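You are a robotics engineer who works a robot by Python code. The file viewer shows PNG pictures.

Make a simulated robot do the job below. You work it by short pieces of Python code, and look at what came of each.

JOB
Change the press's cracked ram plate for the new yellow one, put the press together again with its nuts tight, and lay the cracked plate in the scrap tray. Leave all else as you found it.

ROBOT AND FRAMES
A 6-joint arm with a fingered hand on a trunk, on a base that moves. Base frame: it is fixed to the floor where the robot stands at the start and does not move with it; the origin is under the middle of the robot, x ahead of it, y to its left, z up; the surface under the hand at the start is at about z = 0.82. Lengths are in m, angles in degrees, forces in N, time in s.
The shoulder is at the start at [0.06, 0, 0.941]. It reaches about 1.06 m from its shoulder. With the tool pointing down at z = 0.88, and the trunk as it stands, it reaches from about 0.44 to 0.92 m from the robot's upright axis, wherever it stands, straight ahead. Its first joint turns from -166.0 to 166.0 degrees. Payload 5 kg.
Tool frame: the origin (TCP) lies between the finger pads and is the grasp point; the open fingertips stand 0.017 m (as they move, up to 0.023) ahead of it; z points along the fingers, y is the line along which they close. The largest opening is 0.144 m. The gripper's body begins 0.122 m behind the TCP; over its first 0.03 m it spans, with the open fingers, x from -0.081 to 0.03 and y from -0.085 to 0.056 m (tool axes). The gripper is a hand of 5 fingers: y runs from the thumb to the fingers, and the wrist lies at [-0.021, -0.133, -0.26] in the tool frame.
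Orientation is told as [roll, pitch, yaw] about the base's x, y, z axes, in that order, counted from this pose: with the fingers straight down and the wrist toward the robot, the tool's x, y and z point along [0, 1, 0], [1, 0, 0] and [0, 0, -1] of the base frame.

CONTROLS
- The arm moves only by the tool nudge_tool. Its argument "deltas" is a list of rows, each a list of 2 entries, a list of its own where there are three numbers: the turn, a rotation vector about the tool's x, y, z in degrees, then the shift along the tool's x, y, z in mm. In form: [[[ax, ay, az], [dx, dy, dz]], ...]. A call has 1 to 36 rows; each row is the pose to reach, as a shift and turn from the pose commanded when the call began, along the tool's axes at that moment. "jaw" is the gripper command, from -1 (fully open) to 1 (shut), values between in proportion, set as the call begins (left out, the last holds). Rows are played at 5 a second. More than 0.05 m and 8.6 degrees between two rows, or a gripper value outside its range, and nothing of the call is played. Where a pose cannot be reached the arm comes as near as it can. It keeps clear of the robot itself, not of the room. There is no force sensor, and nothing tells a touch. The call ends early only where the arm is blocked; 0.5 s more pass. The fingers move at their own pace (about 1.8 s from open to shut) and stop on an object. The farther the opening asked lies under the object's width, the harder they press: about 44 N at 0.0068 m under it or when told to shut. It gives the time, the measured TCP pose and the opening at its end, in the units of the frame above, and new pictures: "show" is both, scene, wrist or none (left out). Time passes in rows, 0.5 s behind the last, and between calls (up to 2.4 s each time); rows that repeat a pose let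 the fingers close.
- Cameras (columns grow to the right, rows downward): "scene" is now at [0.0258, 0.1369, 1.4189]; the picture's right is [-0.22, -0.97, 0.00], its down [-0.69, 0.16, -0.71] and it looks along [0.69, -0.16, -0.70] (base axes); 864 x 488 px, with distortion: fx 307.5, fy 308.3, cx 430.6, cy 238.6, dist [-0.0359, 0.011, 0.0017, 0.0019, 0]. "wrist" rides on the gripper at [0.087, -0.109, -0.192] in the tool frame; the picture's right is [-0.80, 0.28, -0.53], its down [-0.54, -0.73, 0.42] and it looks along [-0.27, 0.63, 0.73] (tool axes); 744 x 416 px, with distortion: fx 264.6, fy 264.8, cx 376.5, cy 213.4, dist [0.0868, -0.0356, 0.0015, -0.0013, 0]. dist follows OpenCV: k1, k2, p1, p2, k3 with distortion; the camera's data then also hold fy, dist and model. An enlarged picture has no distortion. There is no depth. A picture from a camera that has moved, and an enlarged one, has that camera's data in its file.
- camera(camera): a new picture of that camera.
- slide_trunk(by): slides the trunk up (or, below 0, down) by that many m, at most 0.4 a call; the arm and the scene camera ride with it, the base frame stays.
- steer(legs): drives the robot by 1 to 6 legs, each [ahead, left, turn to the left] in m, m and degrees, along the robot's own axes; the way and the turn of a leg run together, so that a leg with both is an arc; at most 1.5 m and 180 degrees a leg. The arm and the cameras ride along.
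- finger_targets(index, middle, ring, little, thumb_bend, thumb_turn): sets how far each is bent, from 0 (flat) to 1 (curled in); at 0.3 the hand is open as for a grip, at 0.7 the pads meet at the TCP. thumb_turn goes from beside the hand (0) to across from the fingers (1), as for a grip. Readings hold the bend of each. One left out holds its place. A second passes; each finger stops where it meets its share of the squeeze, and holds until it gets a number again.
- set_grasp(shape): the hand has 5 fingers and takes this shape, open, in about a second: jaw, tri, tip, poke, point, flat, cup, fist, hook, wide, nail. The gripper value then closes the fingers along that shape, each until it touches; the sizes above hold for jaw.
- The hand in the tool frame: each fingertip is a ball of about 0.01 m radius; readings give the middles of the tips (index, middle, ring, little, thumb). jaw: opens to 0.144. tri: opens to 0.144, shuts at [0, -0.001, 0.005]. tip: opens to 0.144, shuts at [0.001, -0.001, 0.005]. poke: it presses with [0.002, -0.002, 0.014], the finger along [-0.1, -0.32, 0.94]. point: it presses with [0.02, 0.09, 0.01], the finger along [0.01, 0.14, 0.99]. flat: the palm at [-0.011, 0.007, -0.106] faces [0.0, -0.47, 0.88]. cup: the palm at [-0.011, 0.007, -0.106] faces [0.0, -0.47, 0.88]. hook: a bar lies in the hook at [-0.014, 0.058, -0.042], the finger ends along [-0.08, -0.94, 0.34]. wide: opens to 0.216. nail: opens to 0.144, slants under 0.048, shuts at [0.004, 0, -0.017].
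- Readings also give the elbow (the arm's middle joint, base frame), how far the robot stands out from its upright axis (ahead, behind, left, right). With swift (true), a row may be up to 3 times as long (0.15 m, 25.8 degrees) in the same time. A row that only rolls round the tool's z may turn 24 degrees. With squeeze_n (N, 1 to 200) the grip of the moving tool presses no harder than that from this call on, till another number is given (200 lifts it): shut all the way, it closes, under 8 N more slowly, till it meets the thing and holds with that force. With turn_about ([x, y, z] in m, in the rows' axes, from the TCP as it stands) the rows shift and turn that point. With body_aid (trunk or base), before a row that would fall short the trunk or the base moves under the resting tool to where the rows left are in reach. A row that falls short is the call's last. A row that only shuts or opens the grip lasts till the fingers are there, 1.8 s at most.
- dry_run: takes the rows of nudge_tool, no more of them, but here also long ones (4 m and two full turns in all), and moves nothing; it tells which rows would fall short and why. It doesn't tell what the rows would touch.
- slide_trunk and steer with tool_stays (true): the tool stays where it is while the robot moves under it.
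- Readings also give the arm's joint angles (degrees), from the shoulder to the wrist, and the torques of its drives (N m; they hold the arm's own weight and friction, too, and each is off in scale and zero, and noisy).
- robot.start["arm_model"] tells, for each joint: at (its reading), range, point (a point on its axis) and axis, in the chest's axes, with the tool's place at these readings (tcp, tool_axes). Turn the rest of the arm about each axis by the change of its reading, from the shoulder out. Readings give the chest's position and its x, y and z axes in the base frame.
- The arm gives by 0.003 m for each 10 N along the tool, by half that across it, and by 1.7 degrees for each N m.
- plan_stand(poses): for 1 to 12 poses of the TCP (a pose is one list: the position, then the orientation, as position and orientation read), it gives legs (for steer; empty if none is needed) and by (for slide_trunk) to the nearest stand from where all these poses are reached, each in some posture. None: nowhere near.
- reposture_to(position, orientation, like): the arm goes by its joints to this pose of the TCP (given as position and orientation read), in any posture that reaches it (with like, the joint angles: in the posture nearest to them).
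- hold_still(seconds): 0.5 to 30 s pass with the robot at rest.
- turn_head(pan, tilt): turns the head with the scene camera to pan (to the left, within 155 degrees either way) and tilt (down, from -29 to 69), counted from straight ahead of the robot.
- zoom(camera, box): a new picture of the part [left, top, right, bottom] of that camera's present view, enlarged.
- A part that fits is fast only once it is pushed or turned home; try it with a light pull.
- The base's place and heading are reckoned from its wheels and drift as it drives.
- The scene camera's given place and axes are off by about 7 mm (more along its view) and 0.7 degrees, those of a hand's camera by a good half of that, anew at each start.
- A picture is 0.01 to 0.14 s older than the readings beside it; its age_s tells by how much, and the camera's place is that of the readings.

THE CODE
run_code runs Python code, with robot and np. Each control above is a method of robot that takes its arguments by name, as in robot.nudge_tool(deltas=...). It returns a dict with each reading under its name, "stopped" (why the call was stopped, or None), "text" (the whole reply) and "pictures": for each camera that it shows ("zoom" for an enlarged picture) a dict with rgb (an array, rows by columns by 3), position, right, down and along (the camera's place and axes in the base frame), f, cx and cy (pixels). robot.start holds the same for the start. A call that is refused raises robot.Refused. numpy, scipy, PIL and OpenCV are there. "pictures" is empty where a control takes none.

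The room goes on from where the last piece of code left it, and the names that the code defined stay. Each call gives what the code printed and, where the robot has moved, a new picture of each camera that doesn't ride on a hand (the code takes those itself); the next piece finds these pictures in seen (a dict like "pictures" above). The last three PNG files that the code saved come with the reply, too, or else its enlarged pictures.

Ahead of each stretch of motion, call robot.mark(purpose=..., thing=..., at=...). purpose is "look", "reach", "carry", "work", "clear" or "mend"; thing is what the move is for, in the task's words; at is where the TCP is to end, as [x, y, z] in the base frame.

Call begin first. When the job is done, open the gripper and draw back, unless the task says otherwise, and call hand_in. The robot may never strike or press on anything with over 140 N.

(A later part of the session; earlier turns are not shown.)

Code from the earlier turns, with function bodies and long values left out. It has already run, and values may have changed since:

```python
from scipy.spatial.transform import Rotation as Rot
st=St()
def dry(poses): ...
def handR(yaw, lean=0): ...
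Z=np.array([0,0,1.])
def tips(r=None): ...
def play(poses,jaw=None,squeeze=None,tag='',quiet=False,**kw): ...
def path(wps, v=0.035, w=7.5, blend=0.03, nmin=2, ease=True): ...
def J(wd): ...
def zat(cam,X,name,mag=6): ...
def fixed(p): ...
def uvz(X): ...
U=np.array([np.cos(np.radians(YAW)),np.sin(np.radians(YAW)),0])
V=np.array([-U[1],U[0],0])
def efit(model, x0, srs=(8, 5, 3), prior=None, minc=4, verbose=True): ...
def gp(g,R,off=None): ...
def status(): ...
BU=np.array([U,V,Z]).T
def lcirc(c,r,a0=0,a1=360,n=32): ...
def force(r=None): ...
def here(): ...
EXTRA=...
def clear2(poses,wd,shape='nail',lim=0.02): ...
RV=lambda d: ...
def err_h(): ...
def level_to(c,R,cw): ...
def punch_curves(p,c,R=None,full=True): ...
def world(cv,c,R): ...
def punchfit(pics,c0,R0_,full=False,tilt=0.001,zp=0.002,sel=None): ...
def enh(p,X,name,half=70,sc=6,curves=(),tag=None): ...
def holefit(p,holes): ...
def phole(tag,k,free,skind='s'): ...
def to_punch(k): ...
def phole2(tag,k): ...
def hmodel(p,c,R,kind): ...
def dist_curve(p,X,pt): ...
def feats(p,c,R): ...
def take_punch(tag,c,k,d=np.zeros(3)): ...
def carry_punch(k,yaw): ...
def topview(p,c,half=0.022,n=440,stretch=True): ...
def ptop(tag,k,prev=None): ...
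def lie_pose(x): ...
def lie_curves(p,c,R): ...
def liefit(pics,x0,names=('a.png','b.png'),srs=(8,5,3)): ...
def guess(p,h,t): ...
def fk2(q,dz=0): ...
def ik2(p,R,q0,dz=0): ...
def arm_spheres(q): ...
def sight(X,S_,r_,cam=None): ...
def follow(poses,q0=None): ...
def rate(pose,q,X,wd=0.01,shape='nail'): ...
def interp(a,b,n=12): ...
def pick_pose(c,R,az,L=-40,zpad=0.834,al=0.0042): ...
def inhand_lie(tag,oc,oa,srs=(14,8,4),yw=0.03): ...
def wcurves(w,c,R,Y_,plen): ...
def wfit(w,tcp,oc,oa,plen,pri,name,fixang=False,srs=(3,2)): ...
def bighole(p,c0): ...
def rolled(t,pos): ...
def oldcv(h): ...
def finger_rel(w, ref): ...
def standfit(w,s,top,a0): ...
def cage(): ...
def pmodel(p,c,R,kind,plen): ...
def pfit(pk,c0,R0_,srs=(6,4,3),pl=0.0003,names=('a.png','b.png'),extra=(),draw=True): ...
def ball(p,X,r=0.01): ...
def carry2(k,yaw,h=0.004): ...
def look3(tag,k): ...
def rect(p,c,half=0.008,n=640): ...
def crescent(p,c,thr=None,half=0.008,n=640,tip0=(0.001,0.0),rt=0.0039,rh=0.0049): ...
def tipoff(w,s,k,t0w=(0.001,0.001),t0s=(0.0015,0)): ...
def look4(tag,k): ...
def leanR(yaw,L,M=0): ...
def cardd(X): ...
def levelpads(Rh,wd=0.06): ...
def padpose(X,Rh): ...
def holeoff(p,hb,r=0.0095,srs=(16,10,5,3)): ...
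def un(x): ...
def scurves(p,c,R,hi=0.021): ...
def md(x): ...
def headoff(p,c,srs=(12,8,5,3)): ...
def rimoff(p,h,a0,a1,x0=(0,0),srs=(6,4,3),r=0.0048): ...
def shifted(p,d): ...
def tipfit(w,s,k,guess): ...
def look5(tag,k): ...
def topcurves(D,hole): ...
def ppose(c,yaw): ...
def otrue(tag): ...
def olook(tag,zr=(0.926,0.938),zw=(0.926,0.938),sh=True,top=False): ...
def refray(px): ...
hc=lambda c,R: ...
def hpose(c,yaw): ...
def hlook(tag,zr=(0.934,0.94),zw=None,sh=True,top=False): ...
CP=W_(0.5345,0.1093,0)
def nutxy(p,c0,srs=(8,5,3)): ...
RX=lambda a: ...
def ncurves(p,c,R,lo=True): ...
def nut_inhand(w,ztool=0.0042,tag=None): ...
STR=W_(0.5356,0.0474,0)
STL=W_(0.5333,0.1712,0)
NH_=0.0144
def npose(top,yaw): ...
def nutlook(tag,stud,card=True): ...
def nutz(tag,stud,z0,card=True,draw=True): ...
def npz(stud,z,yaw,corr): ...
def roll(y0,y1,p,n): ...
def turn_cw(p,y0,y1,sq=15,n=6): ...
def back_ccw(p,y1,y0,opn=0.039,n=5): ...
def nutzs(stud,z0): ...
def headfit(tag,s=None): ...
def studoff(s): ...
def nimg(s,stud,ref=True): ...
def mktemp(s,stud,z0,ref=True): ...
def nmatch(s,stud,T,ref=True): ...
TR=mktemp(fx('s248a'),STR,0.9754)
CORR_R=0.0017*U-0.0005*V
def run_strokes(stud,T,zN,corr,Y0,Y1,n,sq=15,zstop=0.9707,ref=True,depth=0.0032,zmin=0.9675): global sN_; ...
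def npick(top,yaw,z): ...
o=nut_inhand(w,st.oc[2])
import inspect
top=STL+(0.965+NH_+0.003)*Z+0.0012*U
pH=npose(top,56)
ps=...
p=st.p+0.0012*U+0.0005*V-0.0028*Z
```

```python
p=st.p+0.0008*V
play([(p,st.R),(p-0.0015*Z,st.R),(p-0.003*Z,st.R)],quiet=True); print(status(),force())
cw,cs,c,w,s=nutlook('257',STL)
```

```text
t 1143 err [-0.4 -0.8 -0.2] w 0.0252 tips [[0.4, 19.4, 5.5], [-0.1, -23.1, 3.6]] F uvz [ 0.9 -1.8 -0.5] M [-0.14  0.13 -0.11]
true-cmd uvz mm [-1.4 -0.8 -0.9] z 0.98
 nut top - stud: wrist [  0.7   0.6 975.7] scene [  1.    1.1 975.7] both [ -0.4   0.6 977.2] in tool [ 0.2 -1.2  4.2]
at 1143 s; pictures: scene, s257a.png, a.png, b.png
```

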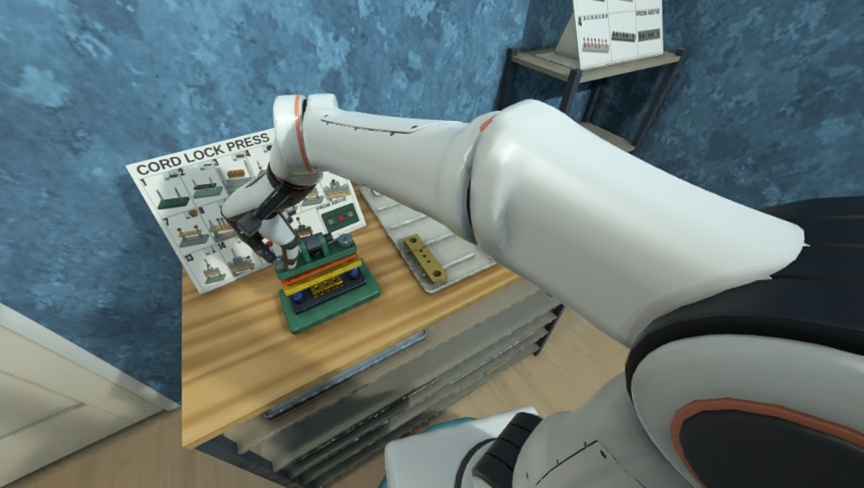

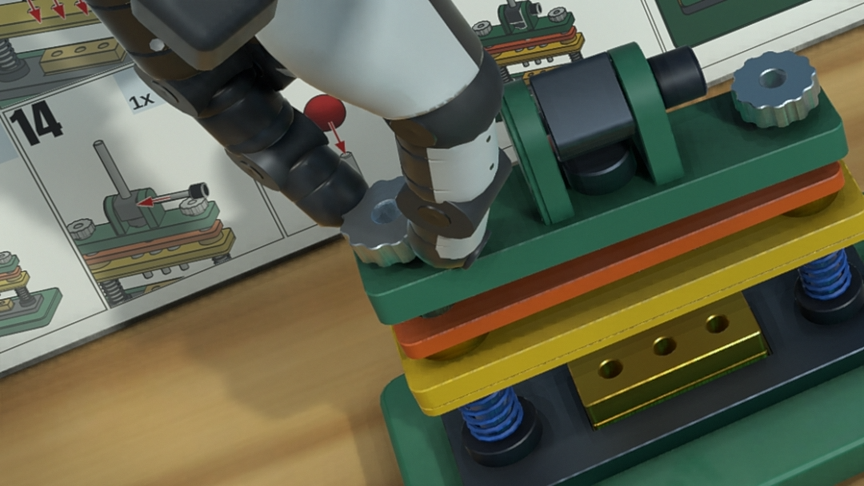

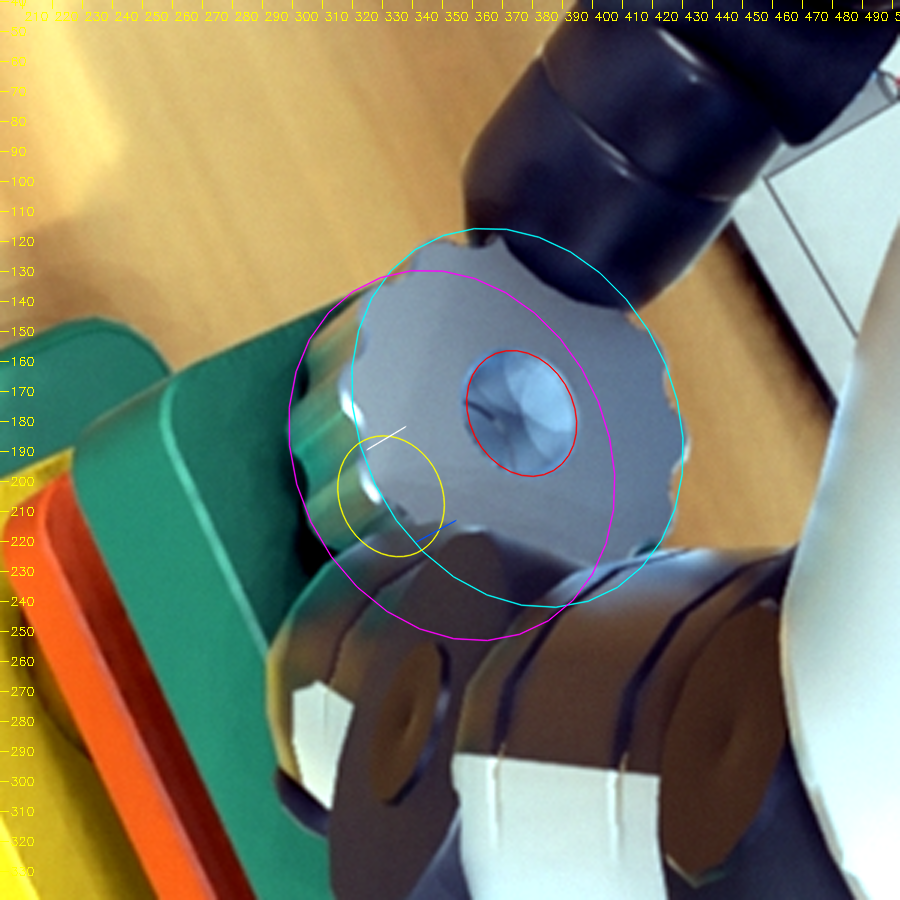

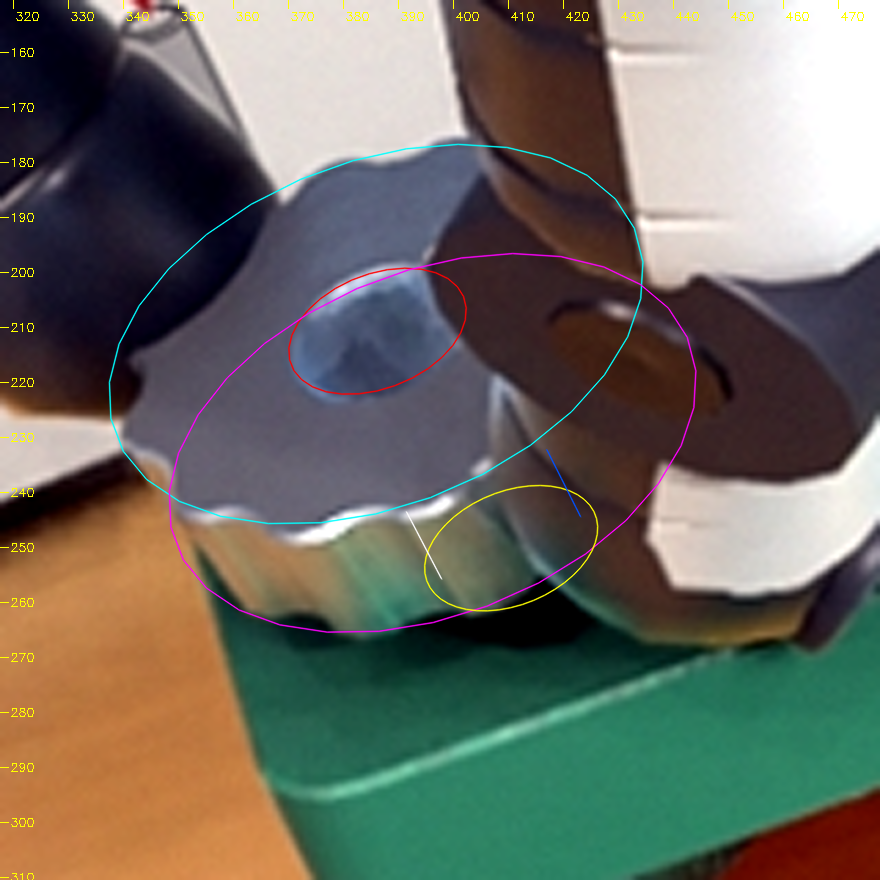

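```python
def ntilt(w,s,c0,tag=None):
    def RR(x): return Rot.from_rotvec(x[3]*U+x[4]*V).as_matrix()@BU
    x=efit(lambda x:[(p,cv) for p in (w,s) for cv in ncurves(p,c0+x[:3],RR(x))],np.zeros(5),srs=(8,5,3),prior=np.array([0.001]*3+[0.15,0.15]),verbose=False)
    c=c0+x[:3]
    for p,n,h_,sc in ((w,'a.png',150,3),(s,'b.png',80,5.5)):
        enh(p,c0-0.010*Z,n,half=h_,sc=sc,curves=world([lcirc([0,0,0],0.00475),lcirc([0,0,0],0.0143),lcirc([0,0,-0.0095],0.0143)],c,RR(x)))
    return c,np.degrees(x[3:])
c2,t2=ntilt(w,s,cw); print(uvz(c2-STL)*1000,t2)
```

```text
[ -0.06     0.6192 976.6255] [ 1.2005 -4.2332]
at 1143 s; pictures: a.png, b.png
```

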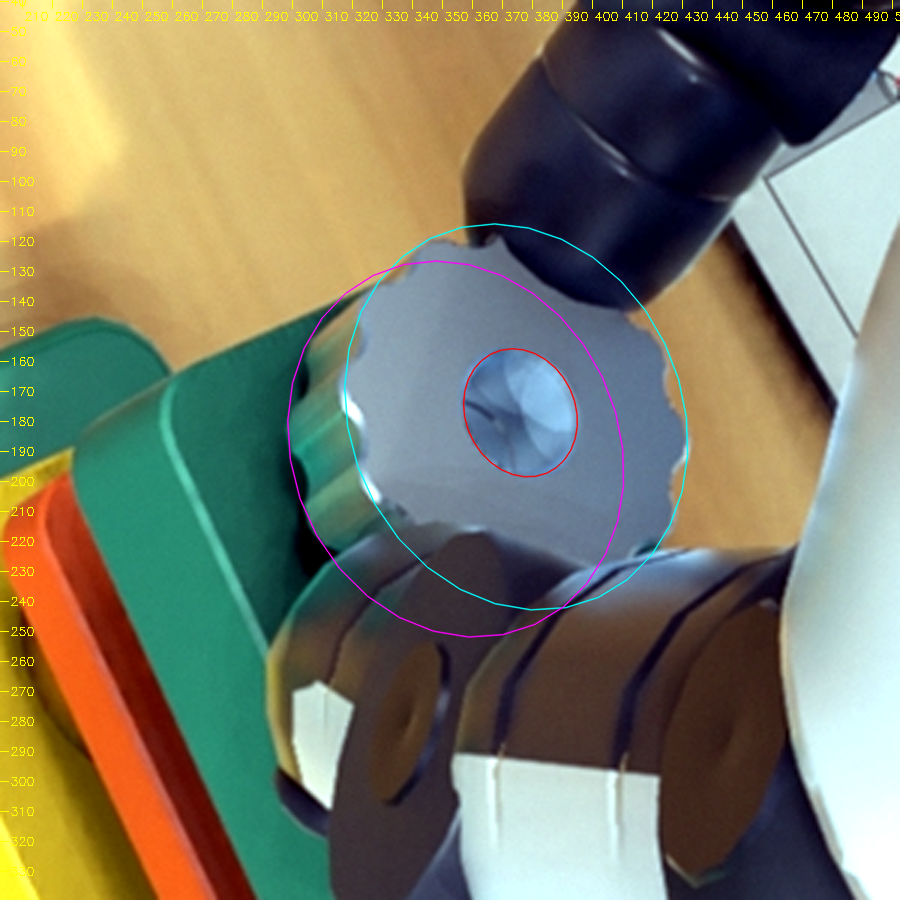

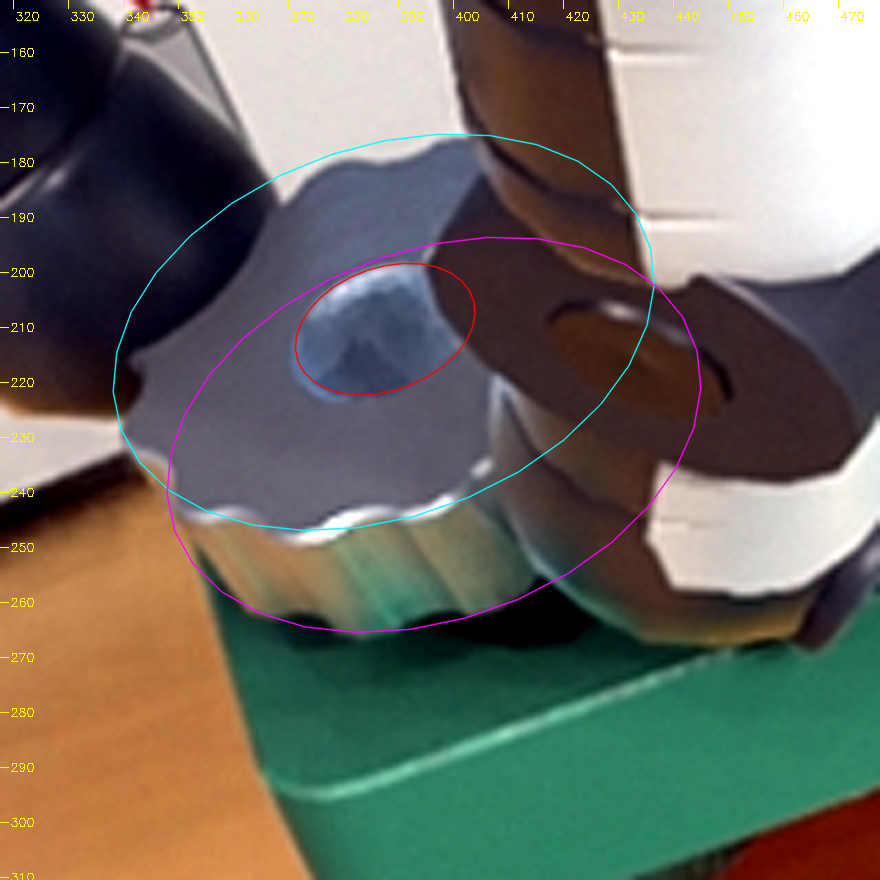

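```python
robot.mark(purpose="work",thing="left nut",at=[float(x) for x in npz(STL,0.9725,56,CORR_R)[0]])
play([here(),here()],jaw=J(0.039),quiet=True); print(status(),force())
print(nutz('258',STL,0.976))
```

```text
t 1144 err [-0.9 -0.5 -0.2] w 0.0416 tips [[0.7, 28.2, 5.0], [0.2, -31.2, 4.5]] F uvz [-0.  -0.4 -0.4] M [-0.08  0.02 -0.03]
true-cmd uvz mm [-1.9 -0.3 -0.9] z 0.9799
 nut top z: wrist 0.9763 scene 0.9758
[np.float64(0.9762630442058001), np.float64(0.9758088019605422)]
at 1144 s; pictures: scene, s258a.png, a.png, b.png
```

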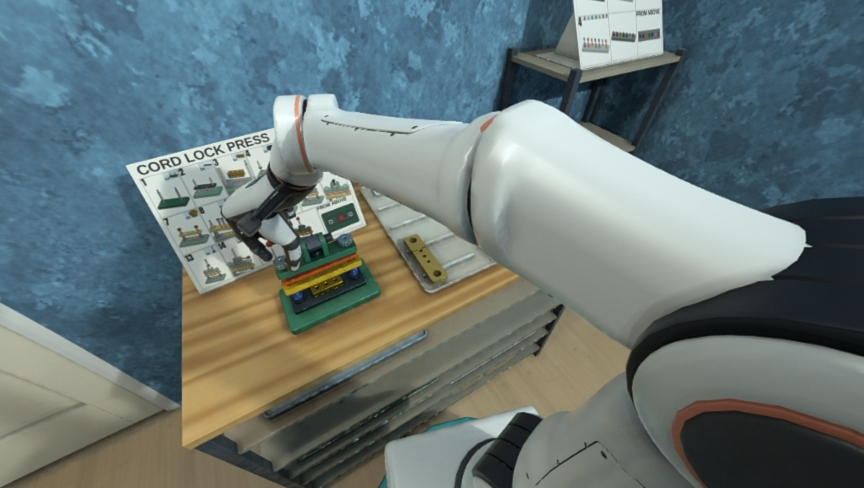

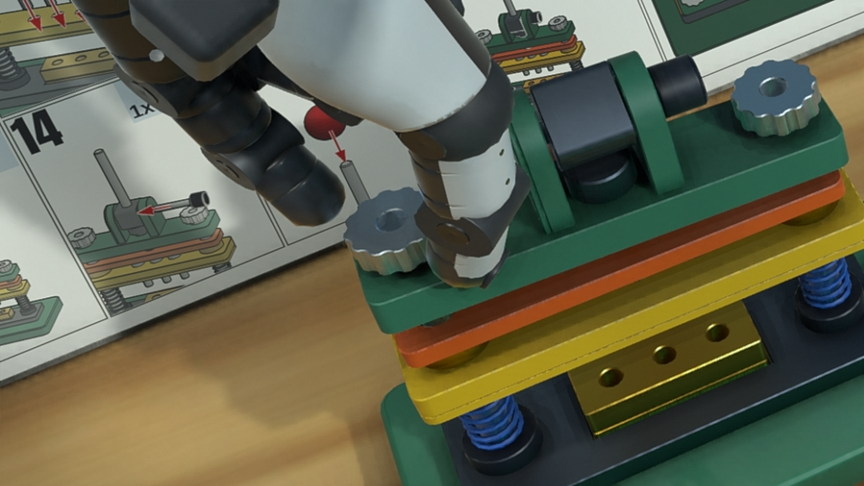

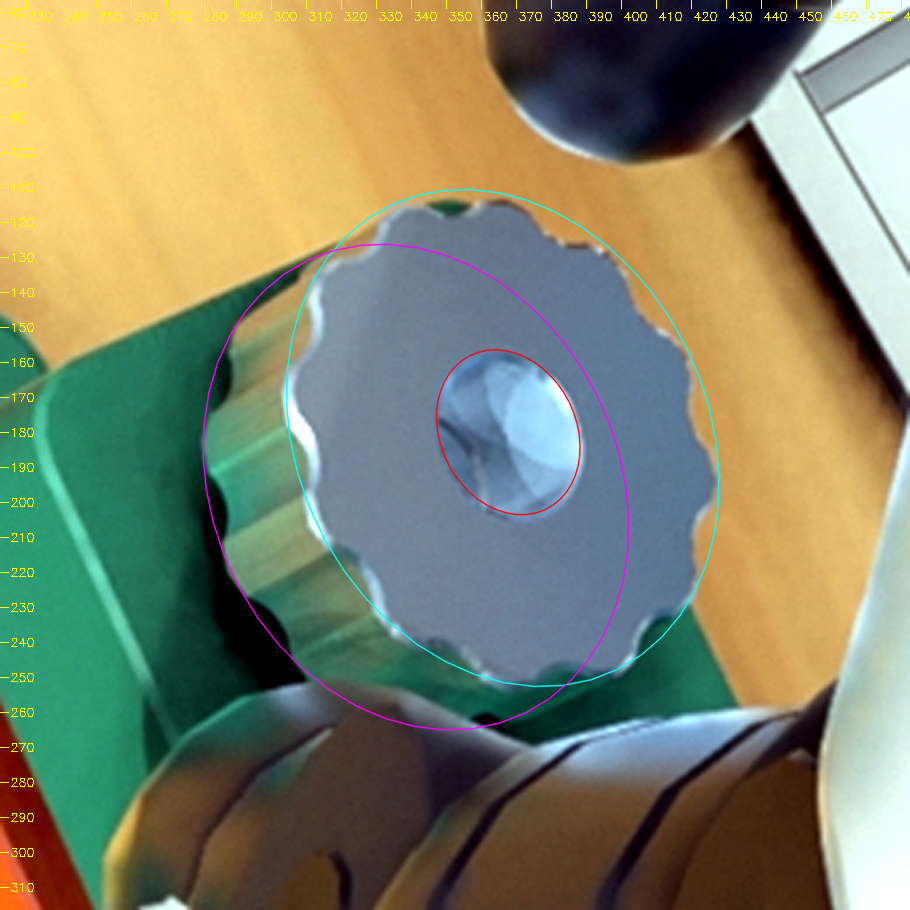

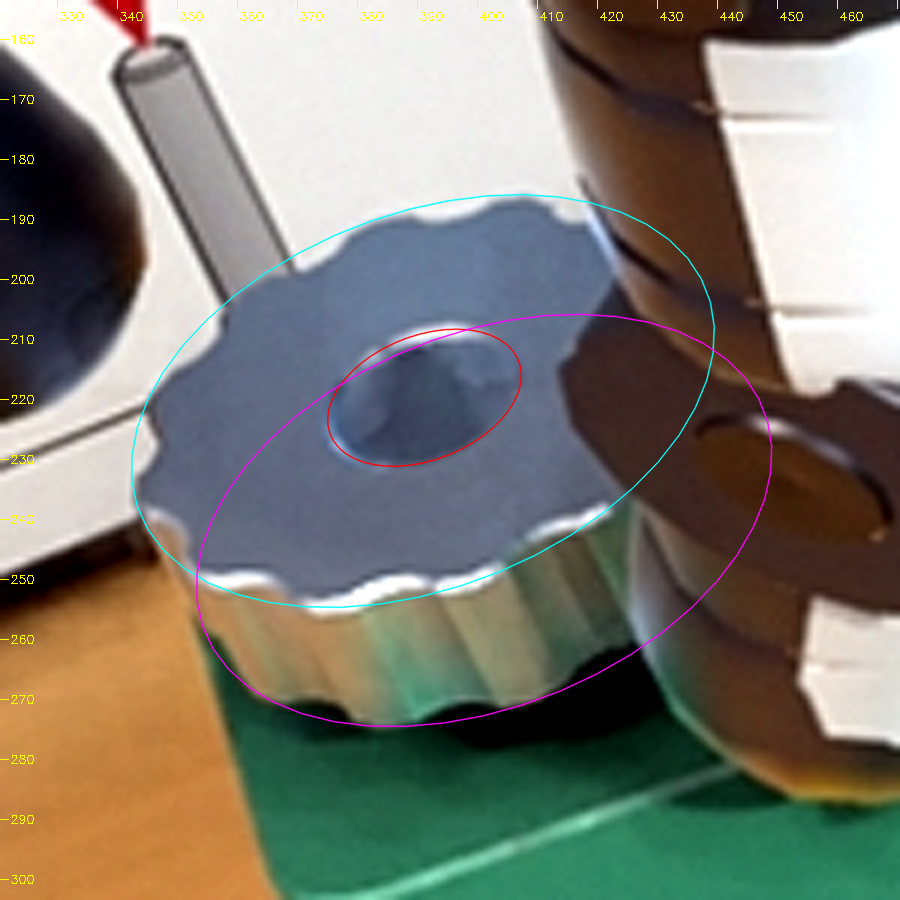

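```python
sN_=fixed(zat('scene',STL+0.97*Z,'sN',6)); TL=mktemp(sN_,STL,0.9759,ref=False); zL=0.9759
CORR_L=0.0017*U+0.0005*V
from PIL import Image
Image.fromarray(np.clip(TL['t'],0,255).astype(np.uint8)).resize((496,496)).save('a.png')
for y in (57,56,52,40,15,-10,-20,-24,-28):
    print(y,clear2([npz(STL,0.973,y,0*U)],0.0286,'tip',0.02),clear2([npz(STL,0.973,y,0*U)],0.040,'tip',0.02))
p=npz(STL,0.973,56,CORR_L)[0]
print(dry([(p,handR(56))]+roll(56,-24,p,6)))
```

```text
57 {'studL': (12, 0), 'head': (3, 0), 'ears': (7, 0)} {'studL': (17, 0), 'head': (3, 0), 'ears': (8, 0)}
56 {'studL': (11, 0), 'head': (3, 0), 'ears': (8, 0)} {'studL': (17, 0), 'head': (3, 0), 'ears': (9, 0)}
52 {'studL': (11, 0), 'head': (3, 0), 'ears': (10, 0)} {'studL': (17, 0), 'head': (4, 0), 'ears': (12, 0)}
40 {'studL': (11, 0), 'head': (3, 0), 'ears': (17, 0)} {'studL': (17, 0), 'head': (4, 0), 'ears': (17, 0)}
15 {'studL': (11, 0), 'head': (4, 0), 'ears': (17, 0)} {'studL': (16, 0), 'head': (5, 0), 'ears': (17, 0)}
-10 {'studL': (11, 0), 'head': (3, 0), 'ears': (13, 0)} {'studL': (17, 0), 'head': (4, 0), 'ears': (14, 0), 'knobdown': (20, 0)}
-20 {'studL': (11, 0), 'head': (3, 0), 'ears': (6, 0), 'knobdown': (18, 0)} {'studL': (17, 0), 'head': (4, 0), 'ears': (6, 0), 'knobdown': (15, 0)}
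-24 {'studL': (12, 0), 'head': (3, 0), 'ears': (4, 0), 'knobdown': (16, 0)} {'studL': (17, 0), 'head': (4, 0), 'ears': (3, 0), 'knobdown': (13, 0)}
-28 {'studL': (12, 0), 'head': (3, 0), 'ears': (1, 0), 'knobdown': (15, 0)} {'studL': (17, 0), 'head': (4, 0), 'ears': (0, 0), 'knobdown': (11, 0)}
every row is in reach
fingertips at the last pose, as now bent (base frame): [[0.486, 0.308, 0.972], [0.45, 0.312, 1.045], [0.436, 0.293, 1.056], [0.429, 0.278, 1.065], [0.432, 0.333, 0.973]]
at 1144 s; pictures: scene, sN.png, a.png
```

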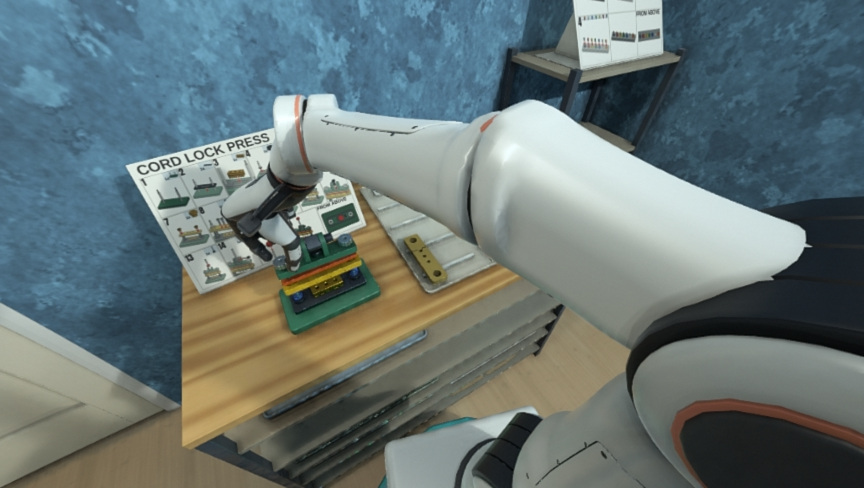

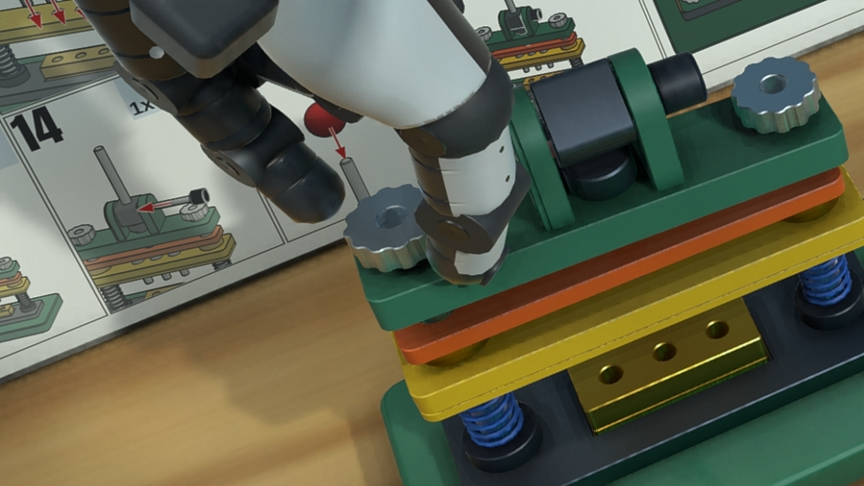

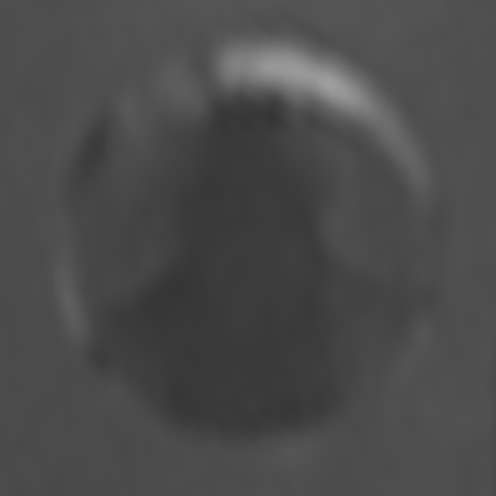

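```python
def both_n():
    global sN_
    sN_=fixed(zat('scene',(STL+CP)/2+0.965*Z,'sN',6))
    a=nmatch(sN_,STL,TL,False); b=nmatch(sN_,STR,TR,False)
    print('  left %.4f lat %s q %.2f | right %.4f lat %s q %.2f'%(a[0],(a[1]*1000).round(1),a[2],b[0],(b[1]*1000).round(1),b[2])); return a,b
a0,b0=both_n()
p=npz(STL,0.9733,56,CORR_L)[0]
play([((st.p+p)/2,st.R),(p,handR(56))],quiet=True); print(status(),force())
rows=roll(56,-22,p,8); rows=[(q-0.001*Z*min(1,(i+1)/4),R) for i,(q,R) in enumerate(rows)]
play([(p,handR(56))]+rows,jaw=1,squeeze=15,quiet=True); print(status(),force())
back_ccw(p,-22,56)
a1,b1=both_n()
```

```text
left 0.9759 lat [-0.   0.1] q 0.96 | right 0.9719 lat [0.1 0.9] q 0.52
t 1145 err [-1.  -0.6  0.4] w 0.0416 tips [[0.7, 28.2, 5.0], [0.2, -31.2, 4.5]] F uvz [ 0.5 -0.6 -0.5] M [-0.    0.16  0.02]
t 1148 err [-0.2 -0.9  1. ] w 0.0213 tips [[1.1, 17.2, 4.5], [-0.1, -19.3, 3.7]] F uvz [-0.4  0.8  3.7] M [ 0.06  0.07 -0.02]
  back: t 1152 err [-0.8 -1.2 -0.4] w 0.0392 F uvz [-0.1 -0.3  0.6] M [-0.19 -0.07 -0.07]
  left 0.9756 lat [-0.  0.] q 0.95 | right 0.9717 lat [0.2 1. ] q 0.53
at 1152 s; pictures: scene, sN.png
```

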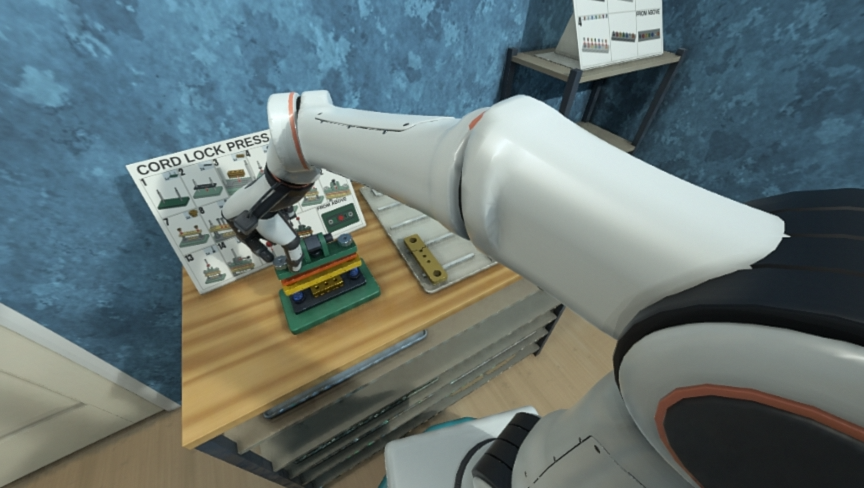

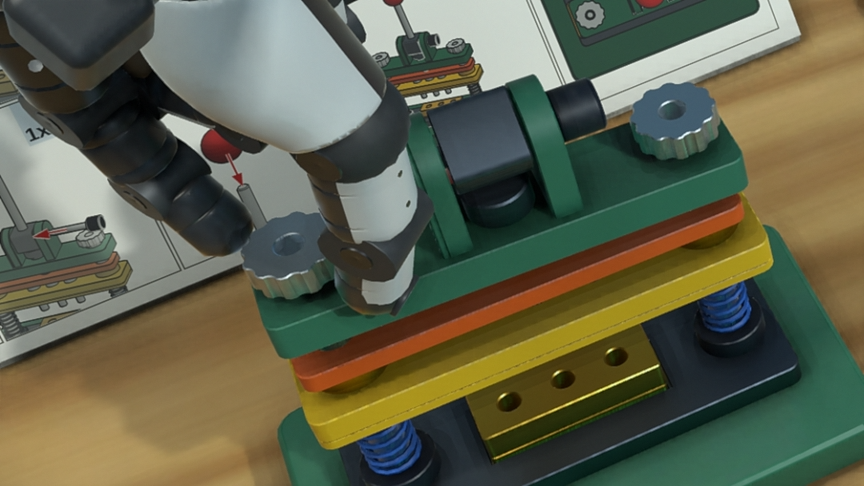

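```python
TR2=mktemp(sN_,STR,0.9719,ref=False); TL=mktemp(sN_,STL,0.9756,ref=False); zL=0.9756
def both_n():
    global sN_
    sN_=fixed(zat('scene',(STL+CP)/2+0.965*Z,'sN',6))
    a=nmatch(sN_,STL,TL,False); b=nmatch(sN_,STR,TR2,False)
    z=a[0]-(b[0]-0.9719)
    print('  left %.4f lat %s q %.2f | right %.4f lat %s q %.2f => %.4f'%(a[0],(a[1]*1000).round(1),a[2],b[0],(b[1]*1000).round(1),b[2],z)); return z,a[2],b[2]
def left_strokes(n,sq=15,Y0=56,Y1=-22,depth=0.003,zmin=0.9675,zstop=0.9707):
    global zL
    for i in range(n):
        turn_cw(st.p.copy(),Y0,Y1,sq=sq)
        if st.bad: break
        p=npz(STL,max(zL-0.00025-depth,zmin),Y0,CORR_L)[0]
        back_ccw(p,Y1,Y0)
        if st.bad: break
        z1,q,q2=both_n(); print('stroke',i,'dz %.2f'%((z1-zL)*1000))
        stop=z1>zL-0.00005 or z1<zstop or q<0.7; zL=z1
        if stop: break
left_strokes(2)
```

```text
turn: t 1154 err [-2.1 -0.1 -2. ] yaw -22.3 w 0.0219 tips [[0.7, 20.2, 4.8], [-0.2, -19.9, 4.6]] F uvz [ 0.9  1.9 -0.4] M [0.06 0.05 0.15]
  back: t 1158 err [-2.  -0.3 -1.8] w 0.0404 F uvz [-0.1  0.7 -1.2] M [-0.12  0.02 -0.01]
  left 0.9753 lat [ 0.  -0.1] q 0.97 | right 0.9719 lat [0. 0.] q 1.00 => 0.9753
stroke 0 dz -0.29
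  turn: t 1161 err [0.8 1.3 0.4] yaw -22.0 w 0.0191 tips [[0.9, 16.6, 6.3], [3.2, -20.3, 3.4]] F uvz [9.6 4.9 4.4] M [-0.06  0.16  0.06]
  back: t 1164 err [-1.7 -0.4 -1.1] w 0.0388 F uvz [-0.3  0.1  0.4] M [-0.27 -0.11 -0.1 ]
  left 0.9751 lat [-0.   0.1] q 0.96 | right 0.9719 lat [0.  0.1] q 1.00 => 0.9752
stroke 1 dz -0.16
at 1164 s; pictures: scene, sN.png
```

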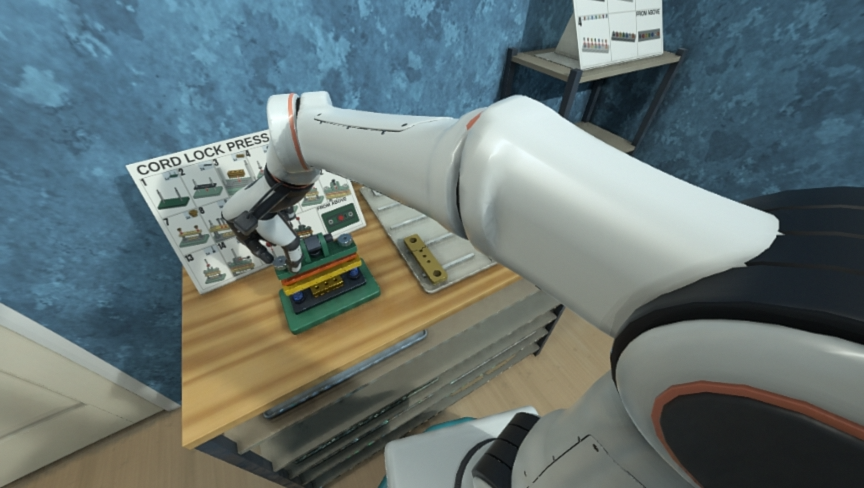

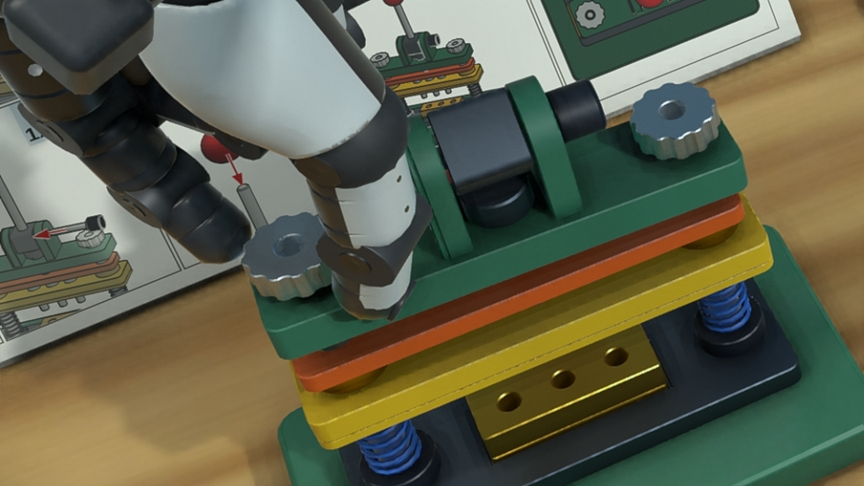

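```python
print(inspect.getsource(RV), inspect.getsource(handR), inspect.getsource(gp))
def lp(stud,z,yaw,corr,tl): return gp(stud+z*Z+corr,RV(tl)@handR(yaw),np.array([0,0,0.005]))
def lroll(stud,z,y0,y1,corr,tl,n):
    w=np.ones(n); w[0]=w[-1]=0.6; s_=np.cumsum(w)/w.sum(); return [lp(stud,z,y0+(y1-y0)*t,corr,tl) for t in s_]
for y in (56,15,-22):
    q=lp(STL,0.973,y,0*U,3); print(y,clear2([q],0.040,'tip',0.02), uvz(q[0]+q[1]@np.array([0,-0.024,0.004])), uvz(q[0]+q[1]@np.array([0,0.024,0.005])))
```

```text
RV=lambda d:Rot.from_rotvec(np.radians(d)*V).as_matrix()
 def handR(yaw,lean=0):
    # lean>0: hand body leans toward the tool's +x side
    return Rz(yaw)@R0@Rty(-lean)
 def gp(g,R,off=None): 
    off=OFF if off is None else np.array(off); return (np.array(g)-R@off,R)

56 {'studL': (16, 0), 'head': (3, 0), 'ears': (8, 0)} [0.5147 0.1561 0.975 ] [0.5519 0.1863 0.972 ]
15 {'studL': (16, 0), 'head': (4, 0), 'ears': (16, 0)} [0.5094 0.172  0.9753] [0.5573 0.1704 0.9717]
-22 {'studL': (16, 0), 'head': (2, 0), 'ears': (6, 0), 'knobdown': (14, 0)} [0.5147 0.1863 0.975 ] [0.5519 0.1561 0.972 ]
at 1164 s; pictures: none, as the robot has not moved
```

```python
def rep_(tag): print('  %s: t %.0f'%(tag,st.r['clock']),'err',(uvz(st.mp-st.p)*1000).round(1),'w',st.r['width'],'tips',(tips()[[0,4]]*1000).round(1).tolist(),force())
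def left_strokes(n,sq=15,Y0=56,Y1=-22,depth=0.002,zmin=0.9675,zstop=0.9707,tl=3,verbose=True):
    global zL
    for i in range(n):
        z=max(zL-depth,zmin)
        play([lp(STL,z,Y0,CORR_L,tl)]+lroll(STL,z,Y0,Y1,CORR_L,tl,6),jaw=1,squeeze=sq,quiet=True); rep_('turn')
        if st.bad: break
        z=max(zL-0.00025-depth,zmin)
        play([here(),lp(STL,z,Y1+4,CORR_L,tl)]+lroll(STL,z,Y1+4,Y0,CORR_L,tl,5),jaw=J(0.039),quiet=True); rep_('back')
        if st.bad: break
        z1,q,q2=both_n(); print('stroke',i,'dz %.2f'%((z1-zL)*1000))
        stop=z1>zL-0.00005 or z1<zstop or q<0.7; zL=z1
        if stop: break
play([lp(STL,zL-0.002,56,CORR_L,3)],quiet=True)
left_strokes(4)
```

```text
turn: t 1168 err [ 0.2  0.  -1.4] w 0.0177 tips [[2.1, 17.9, 5.0], [-1.9, -19.0, 4.0]] F uvz [-0.5  1.7  0.6] M [-0.21 -0.06 -0.16]
  back: t 1171 err [ 0.3  0.4 -1.3] w 0.0403 tips [[-0.1, 28.4, 6.3], [-0.3, -32.1, 4.2]] F uvz [-0.   0.3 -0.7] M [-0.2  -0.14 -0.04]
  left 0.9749 lat [-0.   0.1] q 0.95 | right 0.9719 lat [0.  0.1] q 0.99 => 0.9749
stroke 0 dz -0.28
  turn: t 1174 err [-0.   0.2 -1.3] w 0.0208 tips [[0.9, 18.2, 5.7], [-0.8, -19.1, 2.9]] F uvz [5.8 0.4 0.7] M [0.08 0.11 0.14]
  back: t 1177 err [-1.5 -0.6 -0.9] w 0.0392 tips [[0.4, 30.3, 6.3], [-0.6, -31.2, 4.3]] F uvz [-0.3  0.5 -0.1] M [-0.17 -0.05 -0.05]
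  left 0.9747 lat [-0.  0.] q 0.94 | right 0.9719 lat [0. 0.] q 1.00 => 0.9747
stroke 1 dz -0.21
  turn: t 1179 err [-1.4  0.4 -0.4] w 0.0198 tips [[1.0, 17.9, 5.7], [-0.3, -19.0, 4.2]] F uvz [1.8 2.5 1. ] M [-0.03  0.05  0.04]
  back: t 1182 err [-1.9  0.6 -0.1] w 0.0377 tips [[0.2, 29.7, 6.1], [-0.7, -31.0, 4.5]] F uvz [ 0.3  0.2 -1.1] M [-0.21  0.03 -0.05]
  left 0.9745 lat [-0.  0.] q 0.93 | right 0.9720 lat [0. 0.] q 0.99 => 0.9744
stroke 2 dz -0.27
  turn: t 1186 err [-1.3  0.6 -0.9] w 0.0245 tips [[0.2, 20.0, 5.2], [1.3, -19.4, 2.0]] F uvz [ 4.4  1.7 -3.9] M [0.06 0.02 0.12]
  back: t 1189 err [-0.6  1.   0.2] w 0.0392 tips [[0.2, 29.4, 5.6], [-0.1, -31.0, 3.5]] F uvz [-0.7 -0.1  1.2] M [-0.11 -0.02  0.  ]
  left 0.9743 lat [-0.   0.1] q 0.93 | right 0.9720 lat [0. 0.] q 1.00 => 0.9742
stroke 3 dz -0.18
at 1190 s; pictures: scene, sN.png
```

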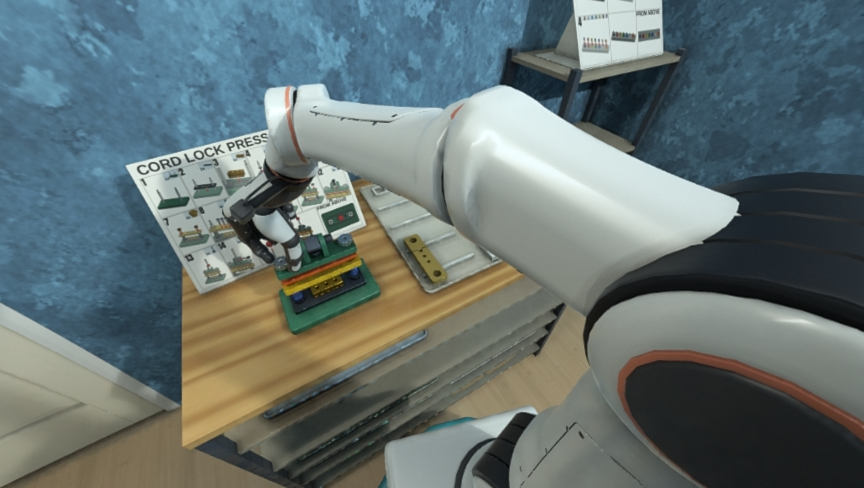

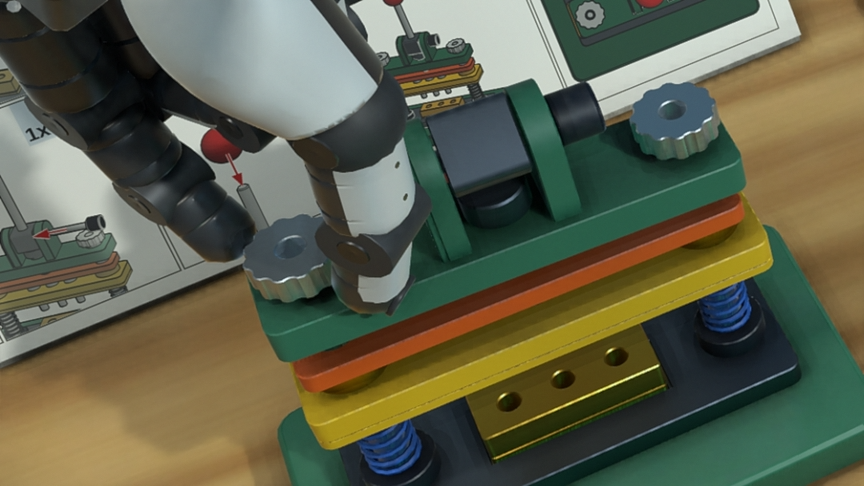

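```python
TL=mktemp(sN_,STL,zL+0.0001,ref=False)
left_strokes(7,depth=0.0022)
```

```text
turn: t 1194 err [-2.  -0.8 -0.5] w 0.0236 tips [[2.2, 18.3, 5.0], [-1.0, -19.7, 2.9]] F uvz [1.8 0.2 0.7] M [0.22 0.02 0.15]
  back: t 1197 err [-0.9  0.1 -0.2] w 0.0395 tips [[-0.4, 29.2, 5.7], [-0.2, -31.0, 3.8]] F uvz [ 0.1  0.2 -0.5] M [-0.21 -0.06 -0.13]
  left 0.9741 lat [-0.  0.] q 0.98 | right 0.9720 lat [0. 0.] q 0.99 => 0.9740
stroke 0 dz -0.17
  turn: t 1201 err [ 0.1 -1.4  2.5] w 0.0185 tips [[1.7, 17.1, 6.0], [-0.3, -18.7, 3.1]] F uvz [ 3.9 -1.1  2.9] M [0.12 0.03 0.06]
  back: t 1204 err [-1.3  0.1  1.1] w 0.0406 tips [[-0.3, 29.2, 6.2], [0.1, -31.0, 4.6]] F uvz [-0.7 -0.  -1.3] M [-0.14 -0.22 -0.1 ]
  left 0.9739 lat [-0.  0.] q 0.98 | right 0.9720 lat [0. 0.] q 0.99 => 0.9739
stroke 1 dz -0.18
  turn: t 1209 err [-1.   0.4  1.2] w 0.0204 tips [[0.9, 17.9, 5.8], [-1.6, -18.7, 3.5]] F uvz [ 3.  -0.8  1.9] M [ 0.09 -0.06  0.15]
  back: t 1212 err [-2.4  0.7  1.1] w 0.0393 tips [[1.0, 28.7, 6.2], [-0.3, -31.2, 4.7]] F uvz [-0.5  0.1  0.4] M [-0.25  0.08 -0.06]
  left 0.9738 lat [-0.   0.1] q 0.97 | right 0.9720 lat [0. 0.] q 1.00 => 0.9737
stroke 2 dz -0.18
  turn: t 1217 err [-1.2  0.9  2.6] w 0.022 tips [[0.7, 17.8, 5.1], [-0.6, -18.2, 3.2]] F uvz [ 2.9 -1.9  8.1] M [0.18 0.02 0.1 ]
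  back: t 1220 err [-1.   0.2 -0.7] w 0.041 tips [[0.9, 29.6, 6.1], [0.4, -30.1, 4.0]] F uvz [-0.1  0.3 -0.4] M [-0.21 -0.1  -0.1 ]
  left 0.9735 lat [-0.  0.] q 0.98 | right 0.9719 lat [0. 0.] q 0.99 => 0.9735
stroke 3 dz -0.20
  turn: t 1224 err [ 0.8 -1.3  7.1] w 0.0221 tips [[2.0, 11.7, 2.8], [1.5, -14.0, 0.9]] F uvz [ 7.8 -6.5 20.6] M [-0.1  -0.1   0.12]
  back: t 1227 err [-0.2  0.8 -0.1] w 0.0395 tips [[0.0, 29.7, 5.5], [-0.6, -30.5, 5.2]] F uvz [-0.3  0.  -0.2] M [-0.21  0.1   0.02]
  left 0.9733 lat [-0.  0.] q 0.98 | right 0.9719 lat [0. 0.] q 0.99 => 0.9733
stroke 4 dz -0.18
  turn: t 1231 err [-1.3 -0.5  2.1] w 0.0215 tips [[2.3, 19.0, 4.8], [-3.7, -18.4, 2.6]] F uvz [ 1.4 -0.9  2.8] M [ 0.13 -0.02  0.22]
  back: t 1234 err [-0.3 -0.3 -1. ] w 0.0382 tips [[0.5, 29.9, 6.2], [-0.3, -31.1, 3.8]] F uvz [ 0.3  0.4 -0.2] M [-0.24 -0.02 -0.06]
  left 0.9732 lat [-0.  0.] q 0.97 | right 0.9719 lat [0. 0.] q 0.99 => 0.9732
stroke 5 dz -0.09
  turn: t 1238 err [-0.6  0.7  2.8] w 0.0205 tips [[0.4, 18.1, 5.6], [0.7, -18.7, 2.4]] F uvz [2.8 0.1 4.5] M [0.13 0.03 0.14]
  back: t 1241 err [-1.6 -0.   1.5] w 0.0424 tips [[0.4, 30.3, 5.1], [-0.2, -31.7, 3.5]] F uvz [ 0.2  0.2 -0.3] M [-0.21 -0.1  -0.15]
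  left 0.9730 lat [-0.   0.1] q 0.97 | right 0.9719 lat [0. 0.] q 0.99 => 0.9730
stroke 6 dz -0.18
at 1241 s; pictures: scene, sN.png
```

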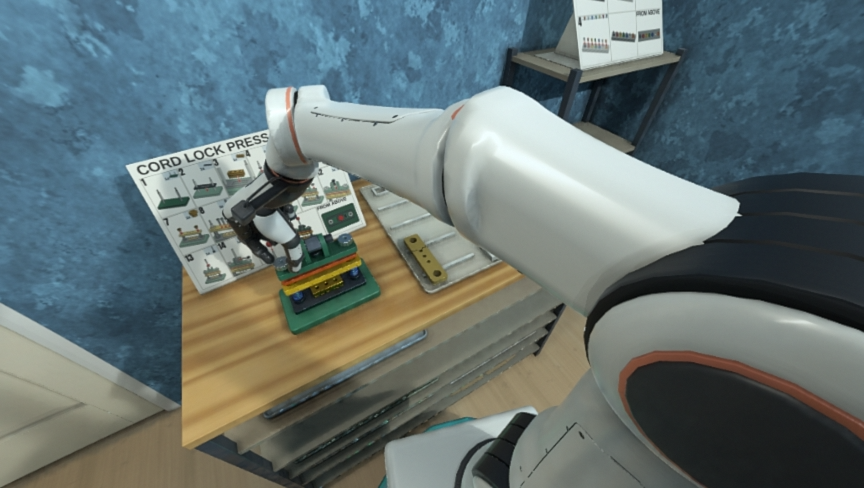

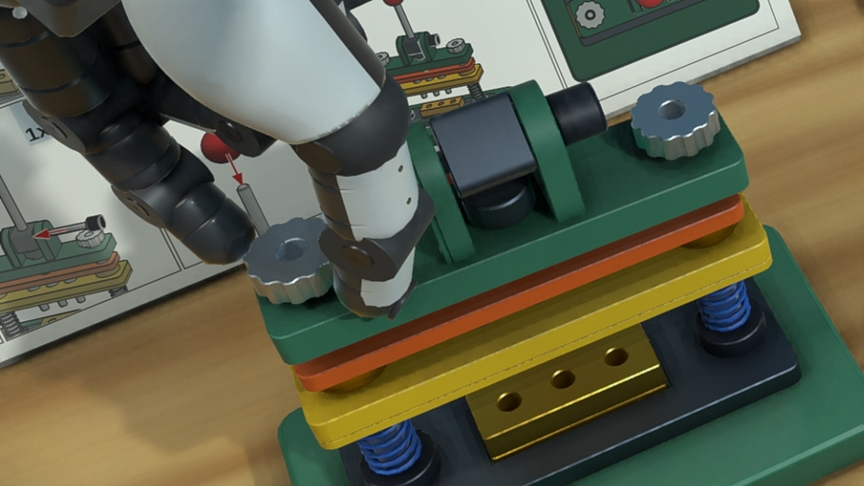

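```python
play([lp(STL,zL-0.004,56,CORR_L,2)],quiet=True); rep_('down')
left_strokes(4,depth=0.004,tl=2,sq=18,zmin=0.9672)
```

```text
down: t 1244 err [-1.  -0.9  0.3] w 0.0424 tips [[0.4, 30.3, 5.1], [-0.2, -31.7, 3.5]] F uvz [ 0.1 -0.6 -1. ] M [ 0.1  -0.17 -0.03]
  turn: t 1248 err [-0.8 -0.3  1.7] w 0.0227 tips [[2.3, 17.8, 6.0], [-1.1, -18.4, 2.5]] F uvz [1.5 1.2 8. ] M [-0.03  0.02 -0.06]
  back: t 1251 err [-1.1 -0.2  0.1] w 0.0372 tips [[-0.7, 28.5, 5.6], [0.0, -31.2, 4.1]] F uvz [ 0.2 -1.   0.1] M [-0.1  0.2 -0. ]
  left 0.9727 lat [ 0. -0.] q 0.96 | right 0.9719 lat [0.  0.1] q 0.99 => 0.9727
stroke 0 dz -0.27
  turn: t 1254 err [-1.  -0.4  0.9] w 0.0179 tips [[0.9, 18.0, 5.7], [0.4, -19.9, 3.7]] F uvz [ 5.2 -0.7  0.9] M [-0.01 -0.07  0.17]
  back: t 1256 err [-1.3 -1.  -0.5] w 0.0388 tips [[-0.1, 29.8, 5.5], [0.0, -31.3, 5.4]] F uvz [-0.2  0.1 -0. ] M [-0.19 -0.08  0.01]
  left 0.9725 lat [-0.   0.1] q 0.98 | right 0.9719 lat [0.  0.1] q 1.00 => 0.9725
stroke 1 dz -0.27
  turn: t 1259 err [-0.9 -0.8  0.3] w 0.0213 tips [[1.4, 18.9, 5.0], [3.0, -17.8, 4.2]] F uvz [ 7.4  7.4 -0.6] M [ 0.02 -0.06  0.24]
  back: t 1262 err [-1.3 -1.1  0.3] w 0.0429 tips [[-0.1, 29.7, 5.1], [-0.2, -30.9, 3.9]] F uvz [-0.3  0.3 -1.2] M [-0.2  -0.18 -0.14]
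  left 0.9722 lat [-0.   0.2] q 0.98 | right 0.9720 lat [0. 0.] q 0.99 => 0.9721
stroke 2 dz -0.38
  turn: t 1265 err [-1.3  0.6 -1.1] w 0.022 tips [[0.8, 20.0, 4.7], [-2.5, -19.1, 4.1]] F uvz [-0.9 -2.4  0.5] M [0.03 0.03 0.04]
  back: t 1268 err [-2.   1.  -0.6] w 0.0417 tips [[-0.2, 29.4, 5.3], [0.0, -30.8, 3.9]] F uvz [-0.2 -0.1 -0.5] M [-0.16 -0.16 -0.09]
  left 0.9720 lat [-0.   0.1] q 0.96 | right 0.9720 lat [0. 0.] q 1.00 => 0.9719
stroke 3 dz -0.19
at 1268 s; pictures: scene, sN.png
```

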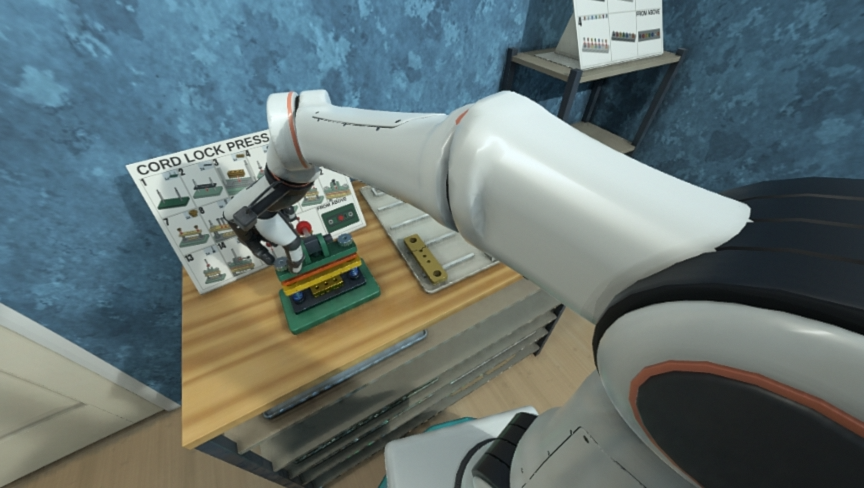

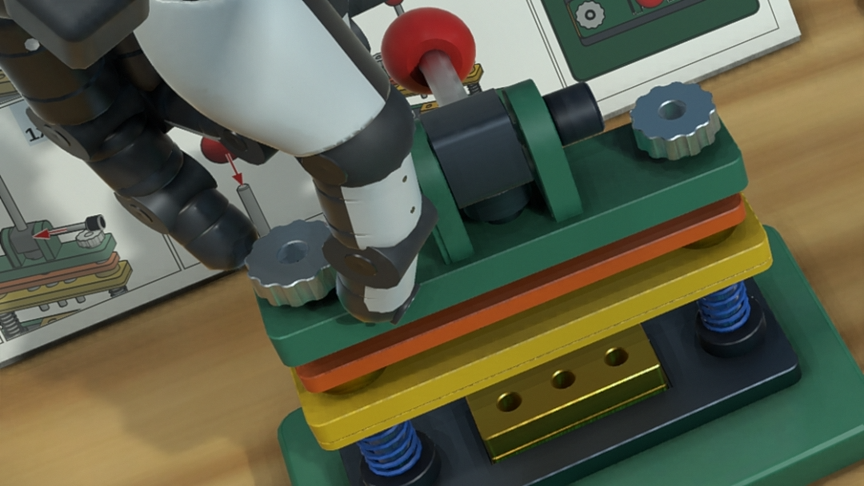

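```python
print(EXTRA.keys() if isinstance(EXTRA,dict) else EXTRA)
PIV=CP+0.9825*Z
def knob_at(a): return PIV+0.093*(np.sin(np.radians(a))*U+np.cos(np.radians(a))*Z)
def sph(p,c,r):
    d=c-p['position']; d/=np.linalg.norm(d); e1=np.cross(d,Z); e1/=np.linalg.norm(e1); e2=np.cross(d,e1); t=np.linspace(0,2*np.pi,40)
    return c+r*(np.outer(np.cos(t),e1)+np.outer(np.sin(t),e2))
s=fixed(zat('scene',CP+0.99*Z,'s259',5))
enh(s,CP+0.985*Z+0.03*U,'a.png',half=150,sc=3,curves=[sph(s,knob_at(a),0.019) for a in (90,100,110)])
```

```text
dict_keys(['head', 'ears', 'pin', 'knobdown', 'nutR'])
at 1268 s; pictures: s259.png, a.png
```

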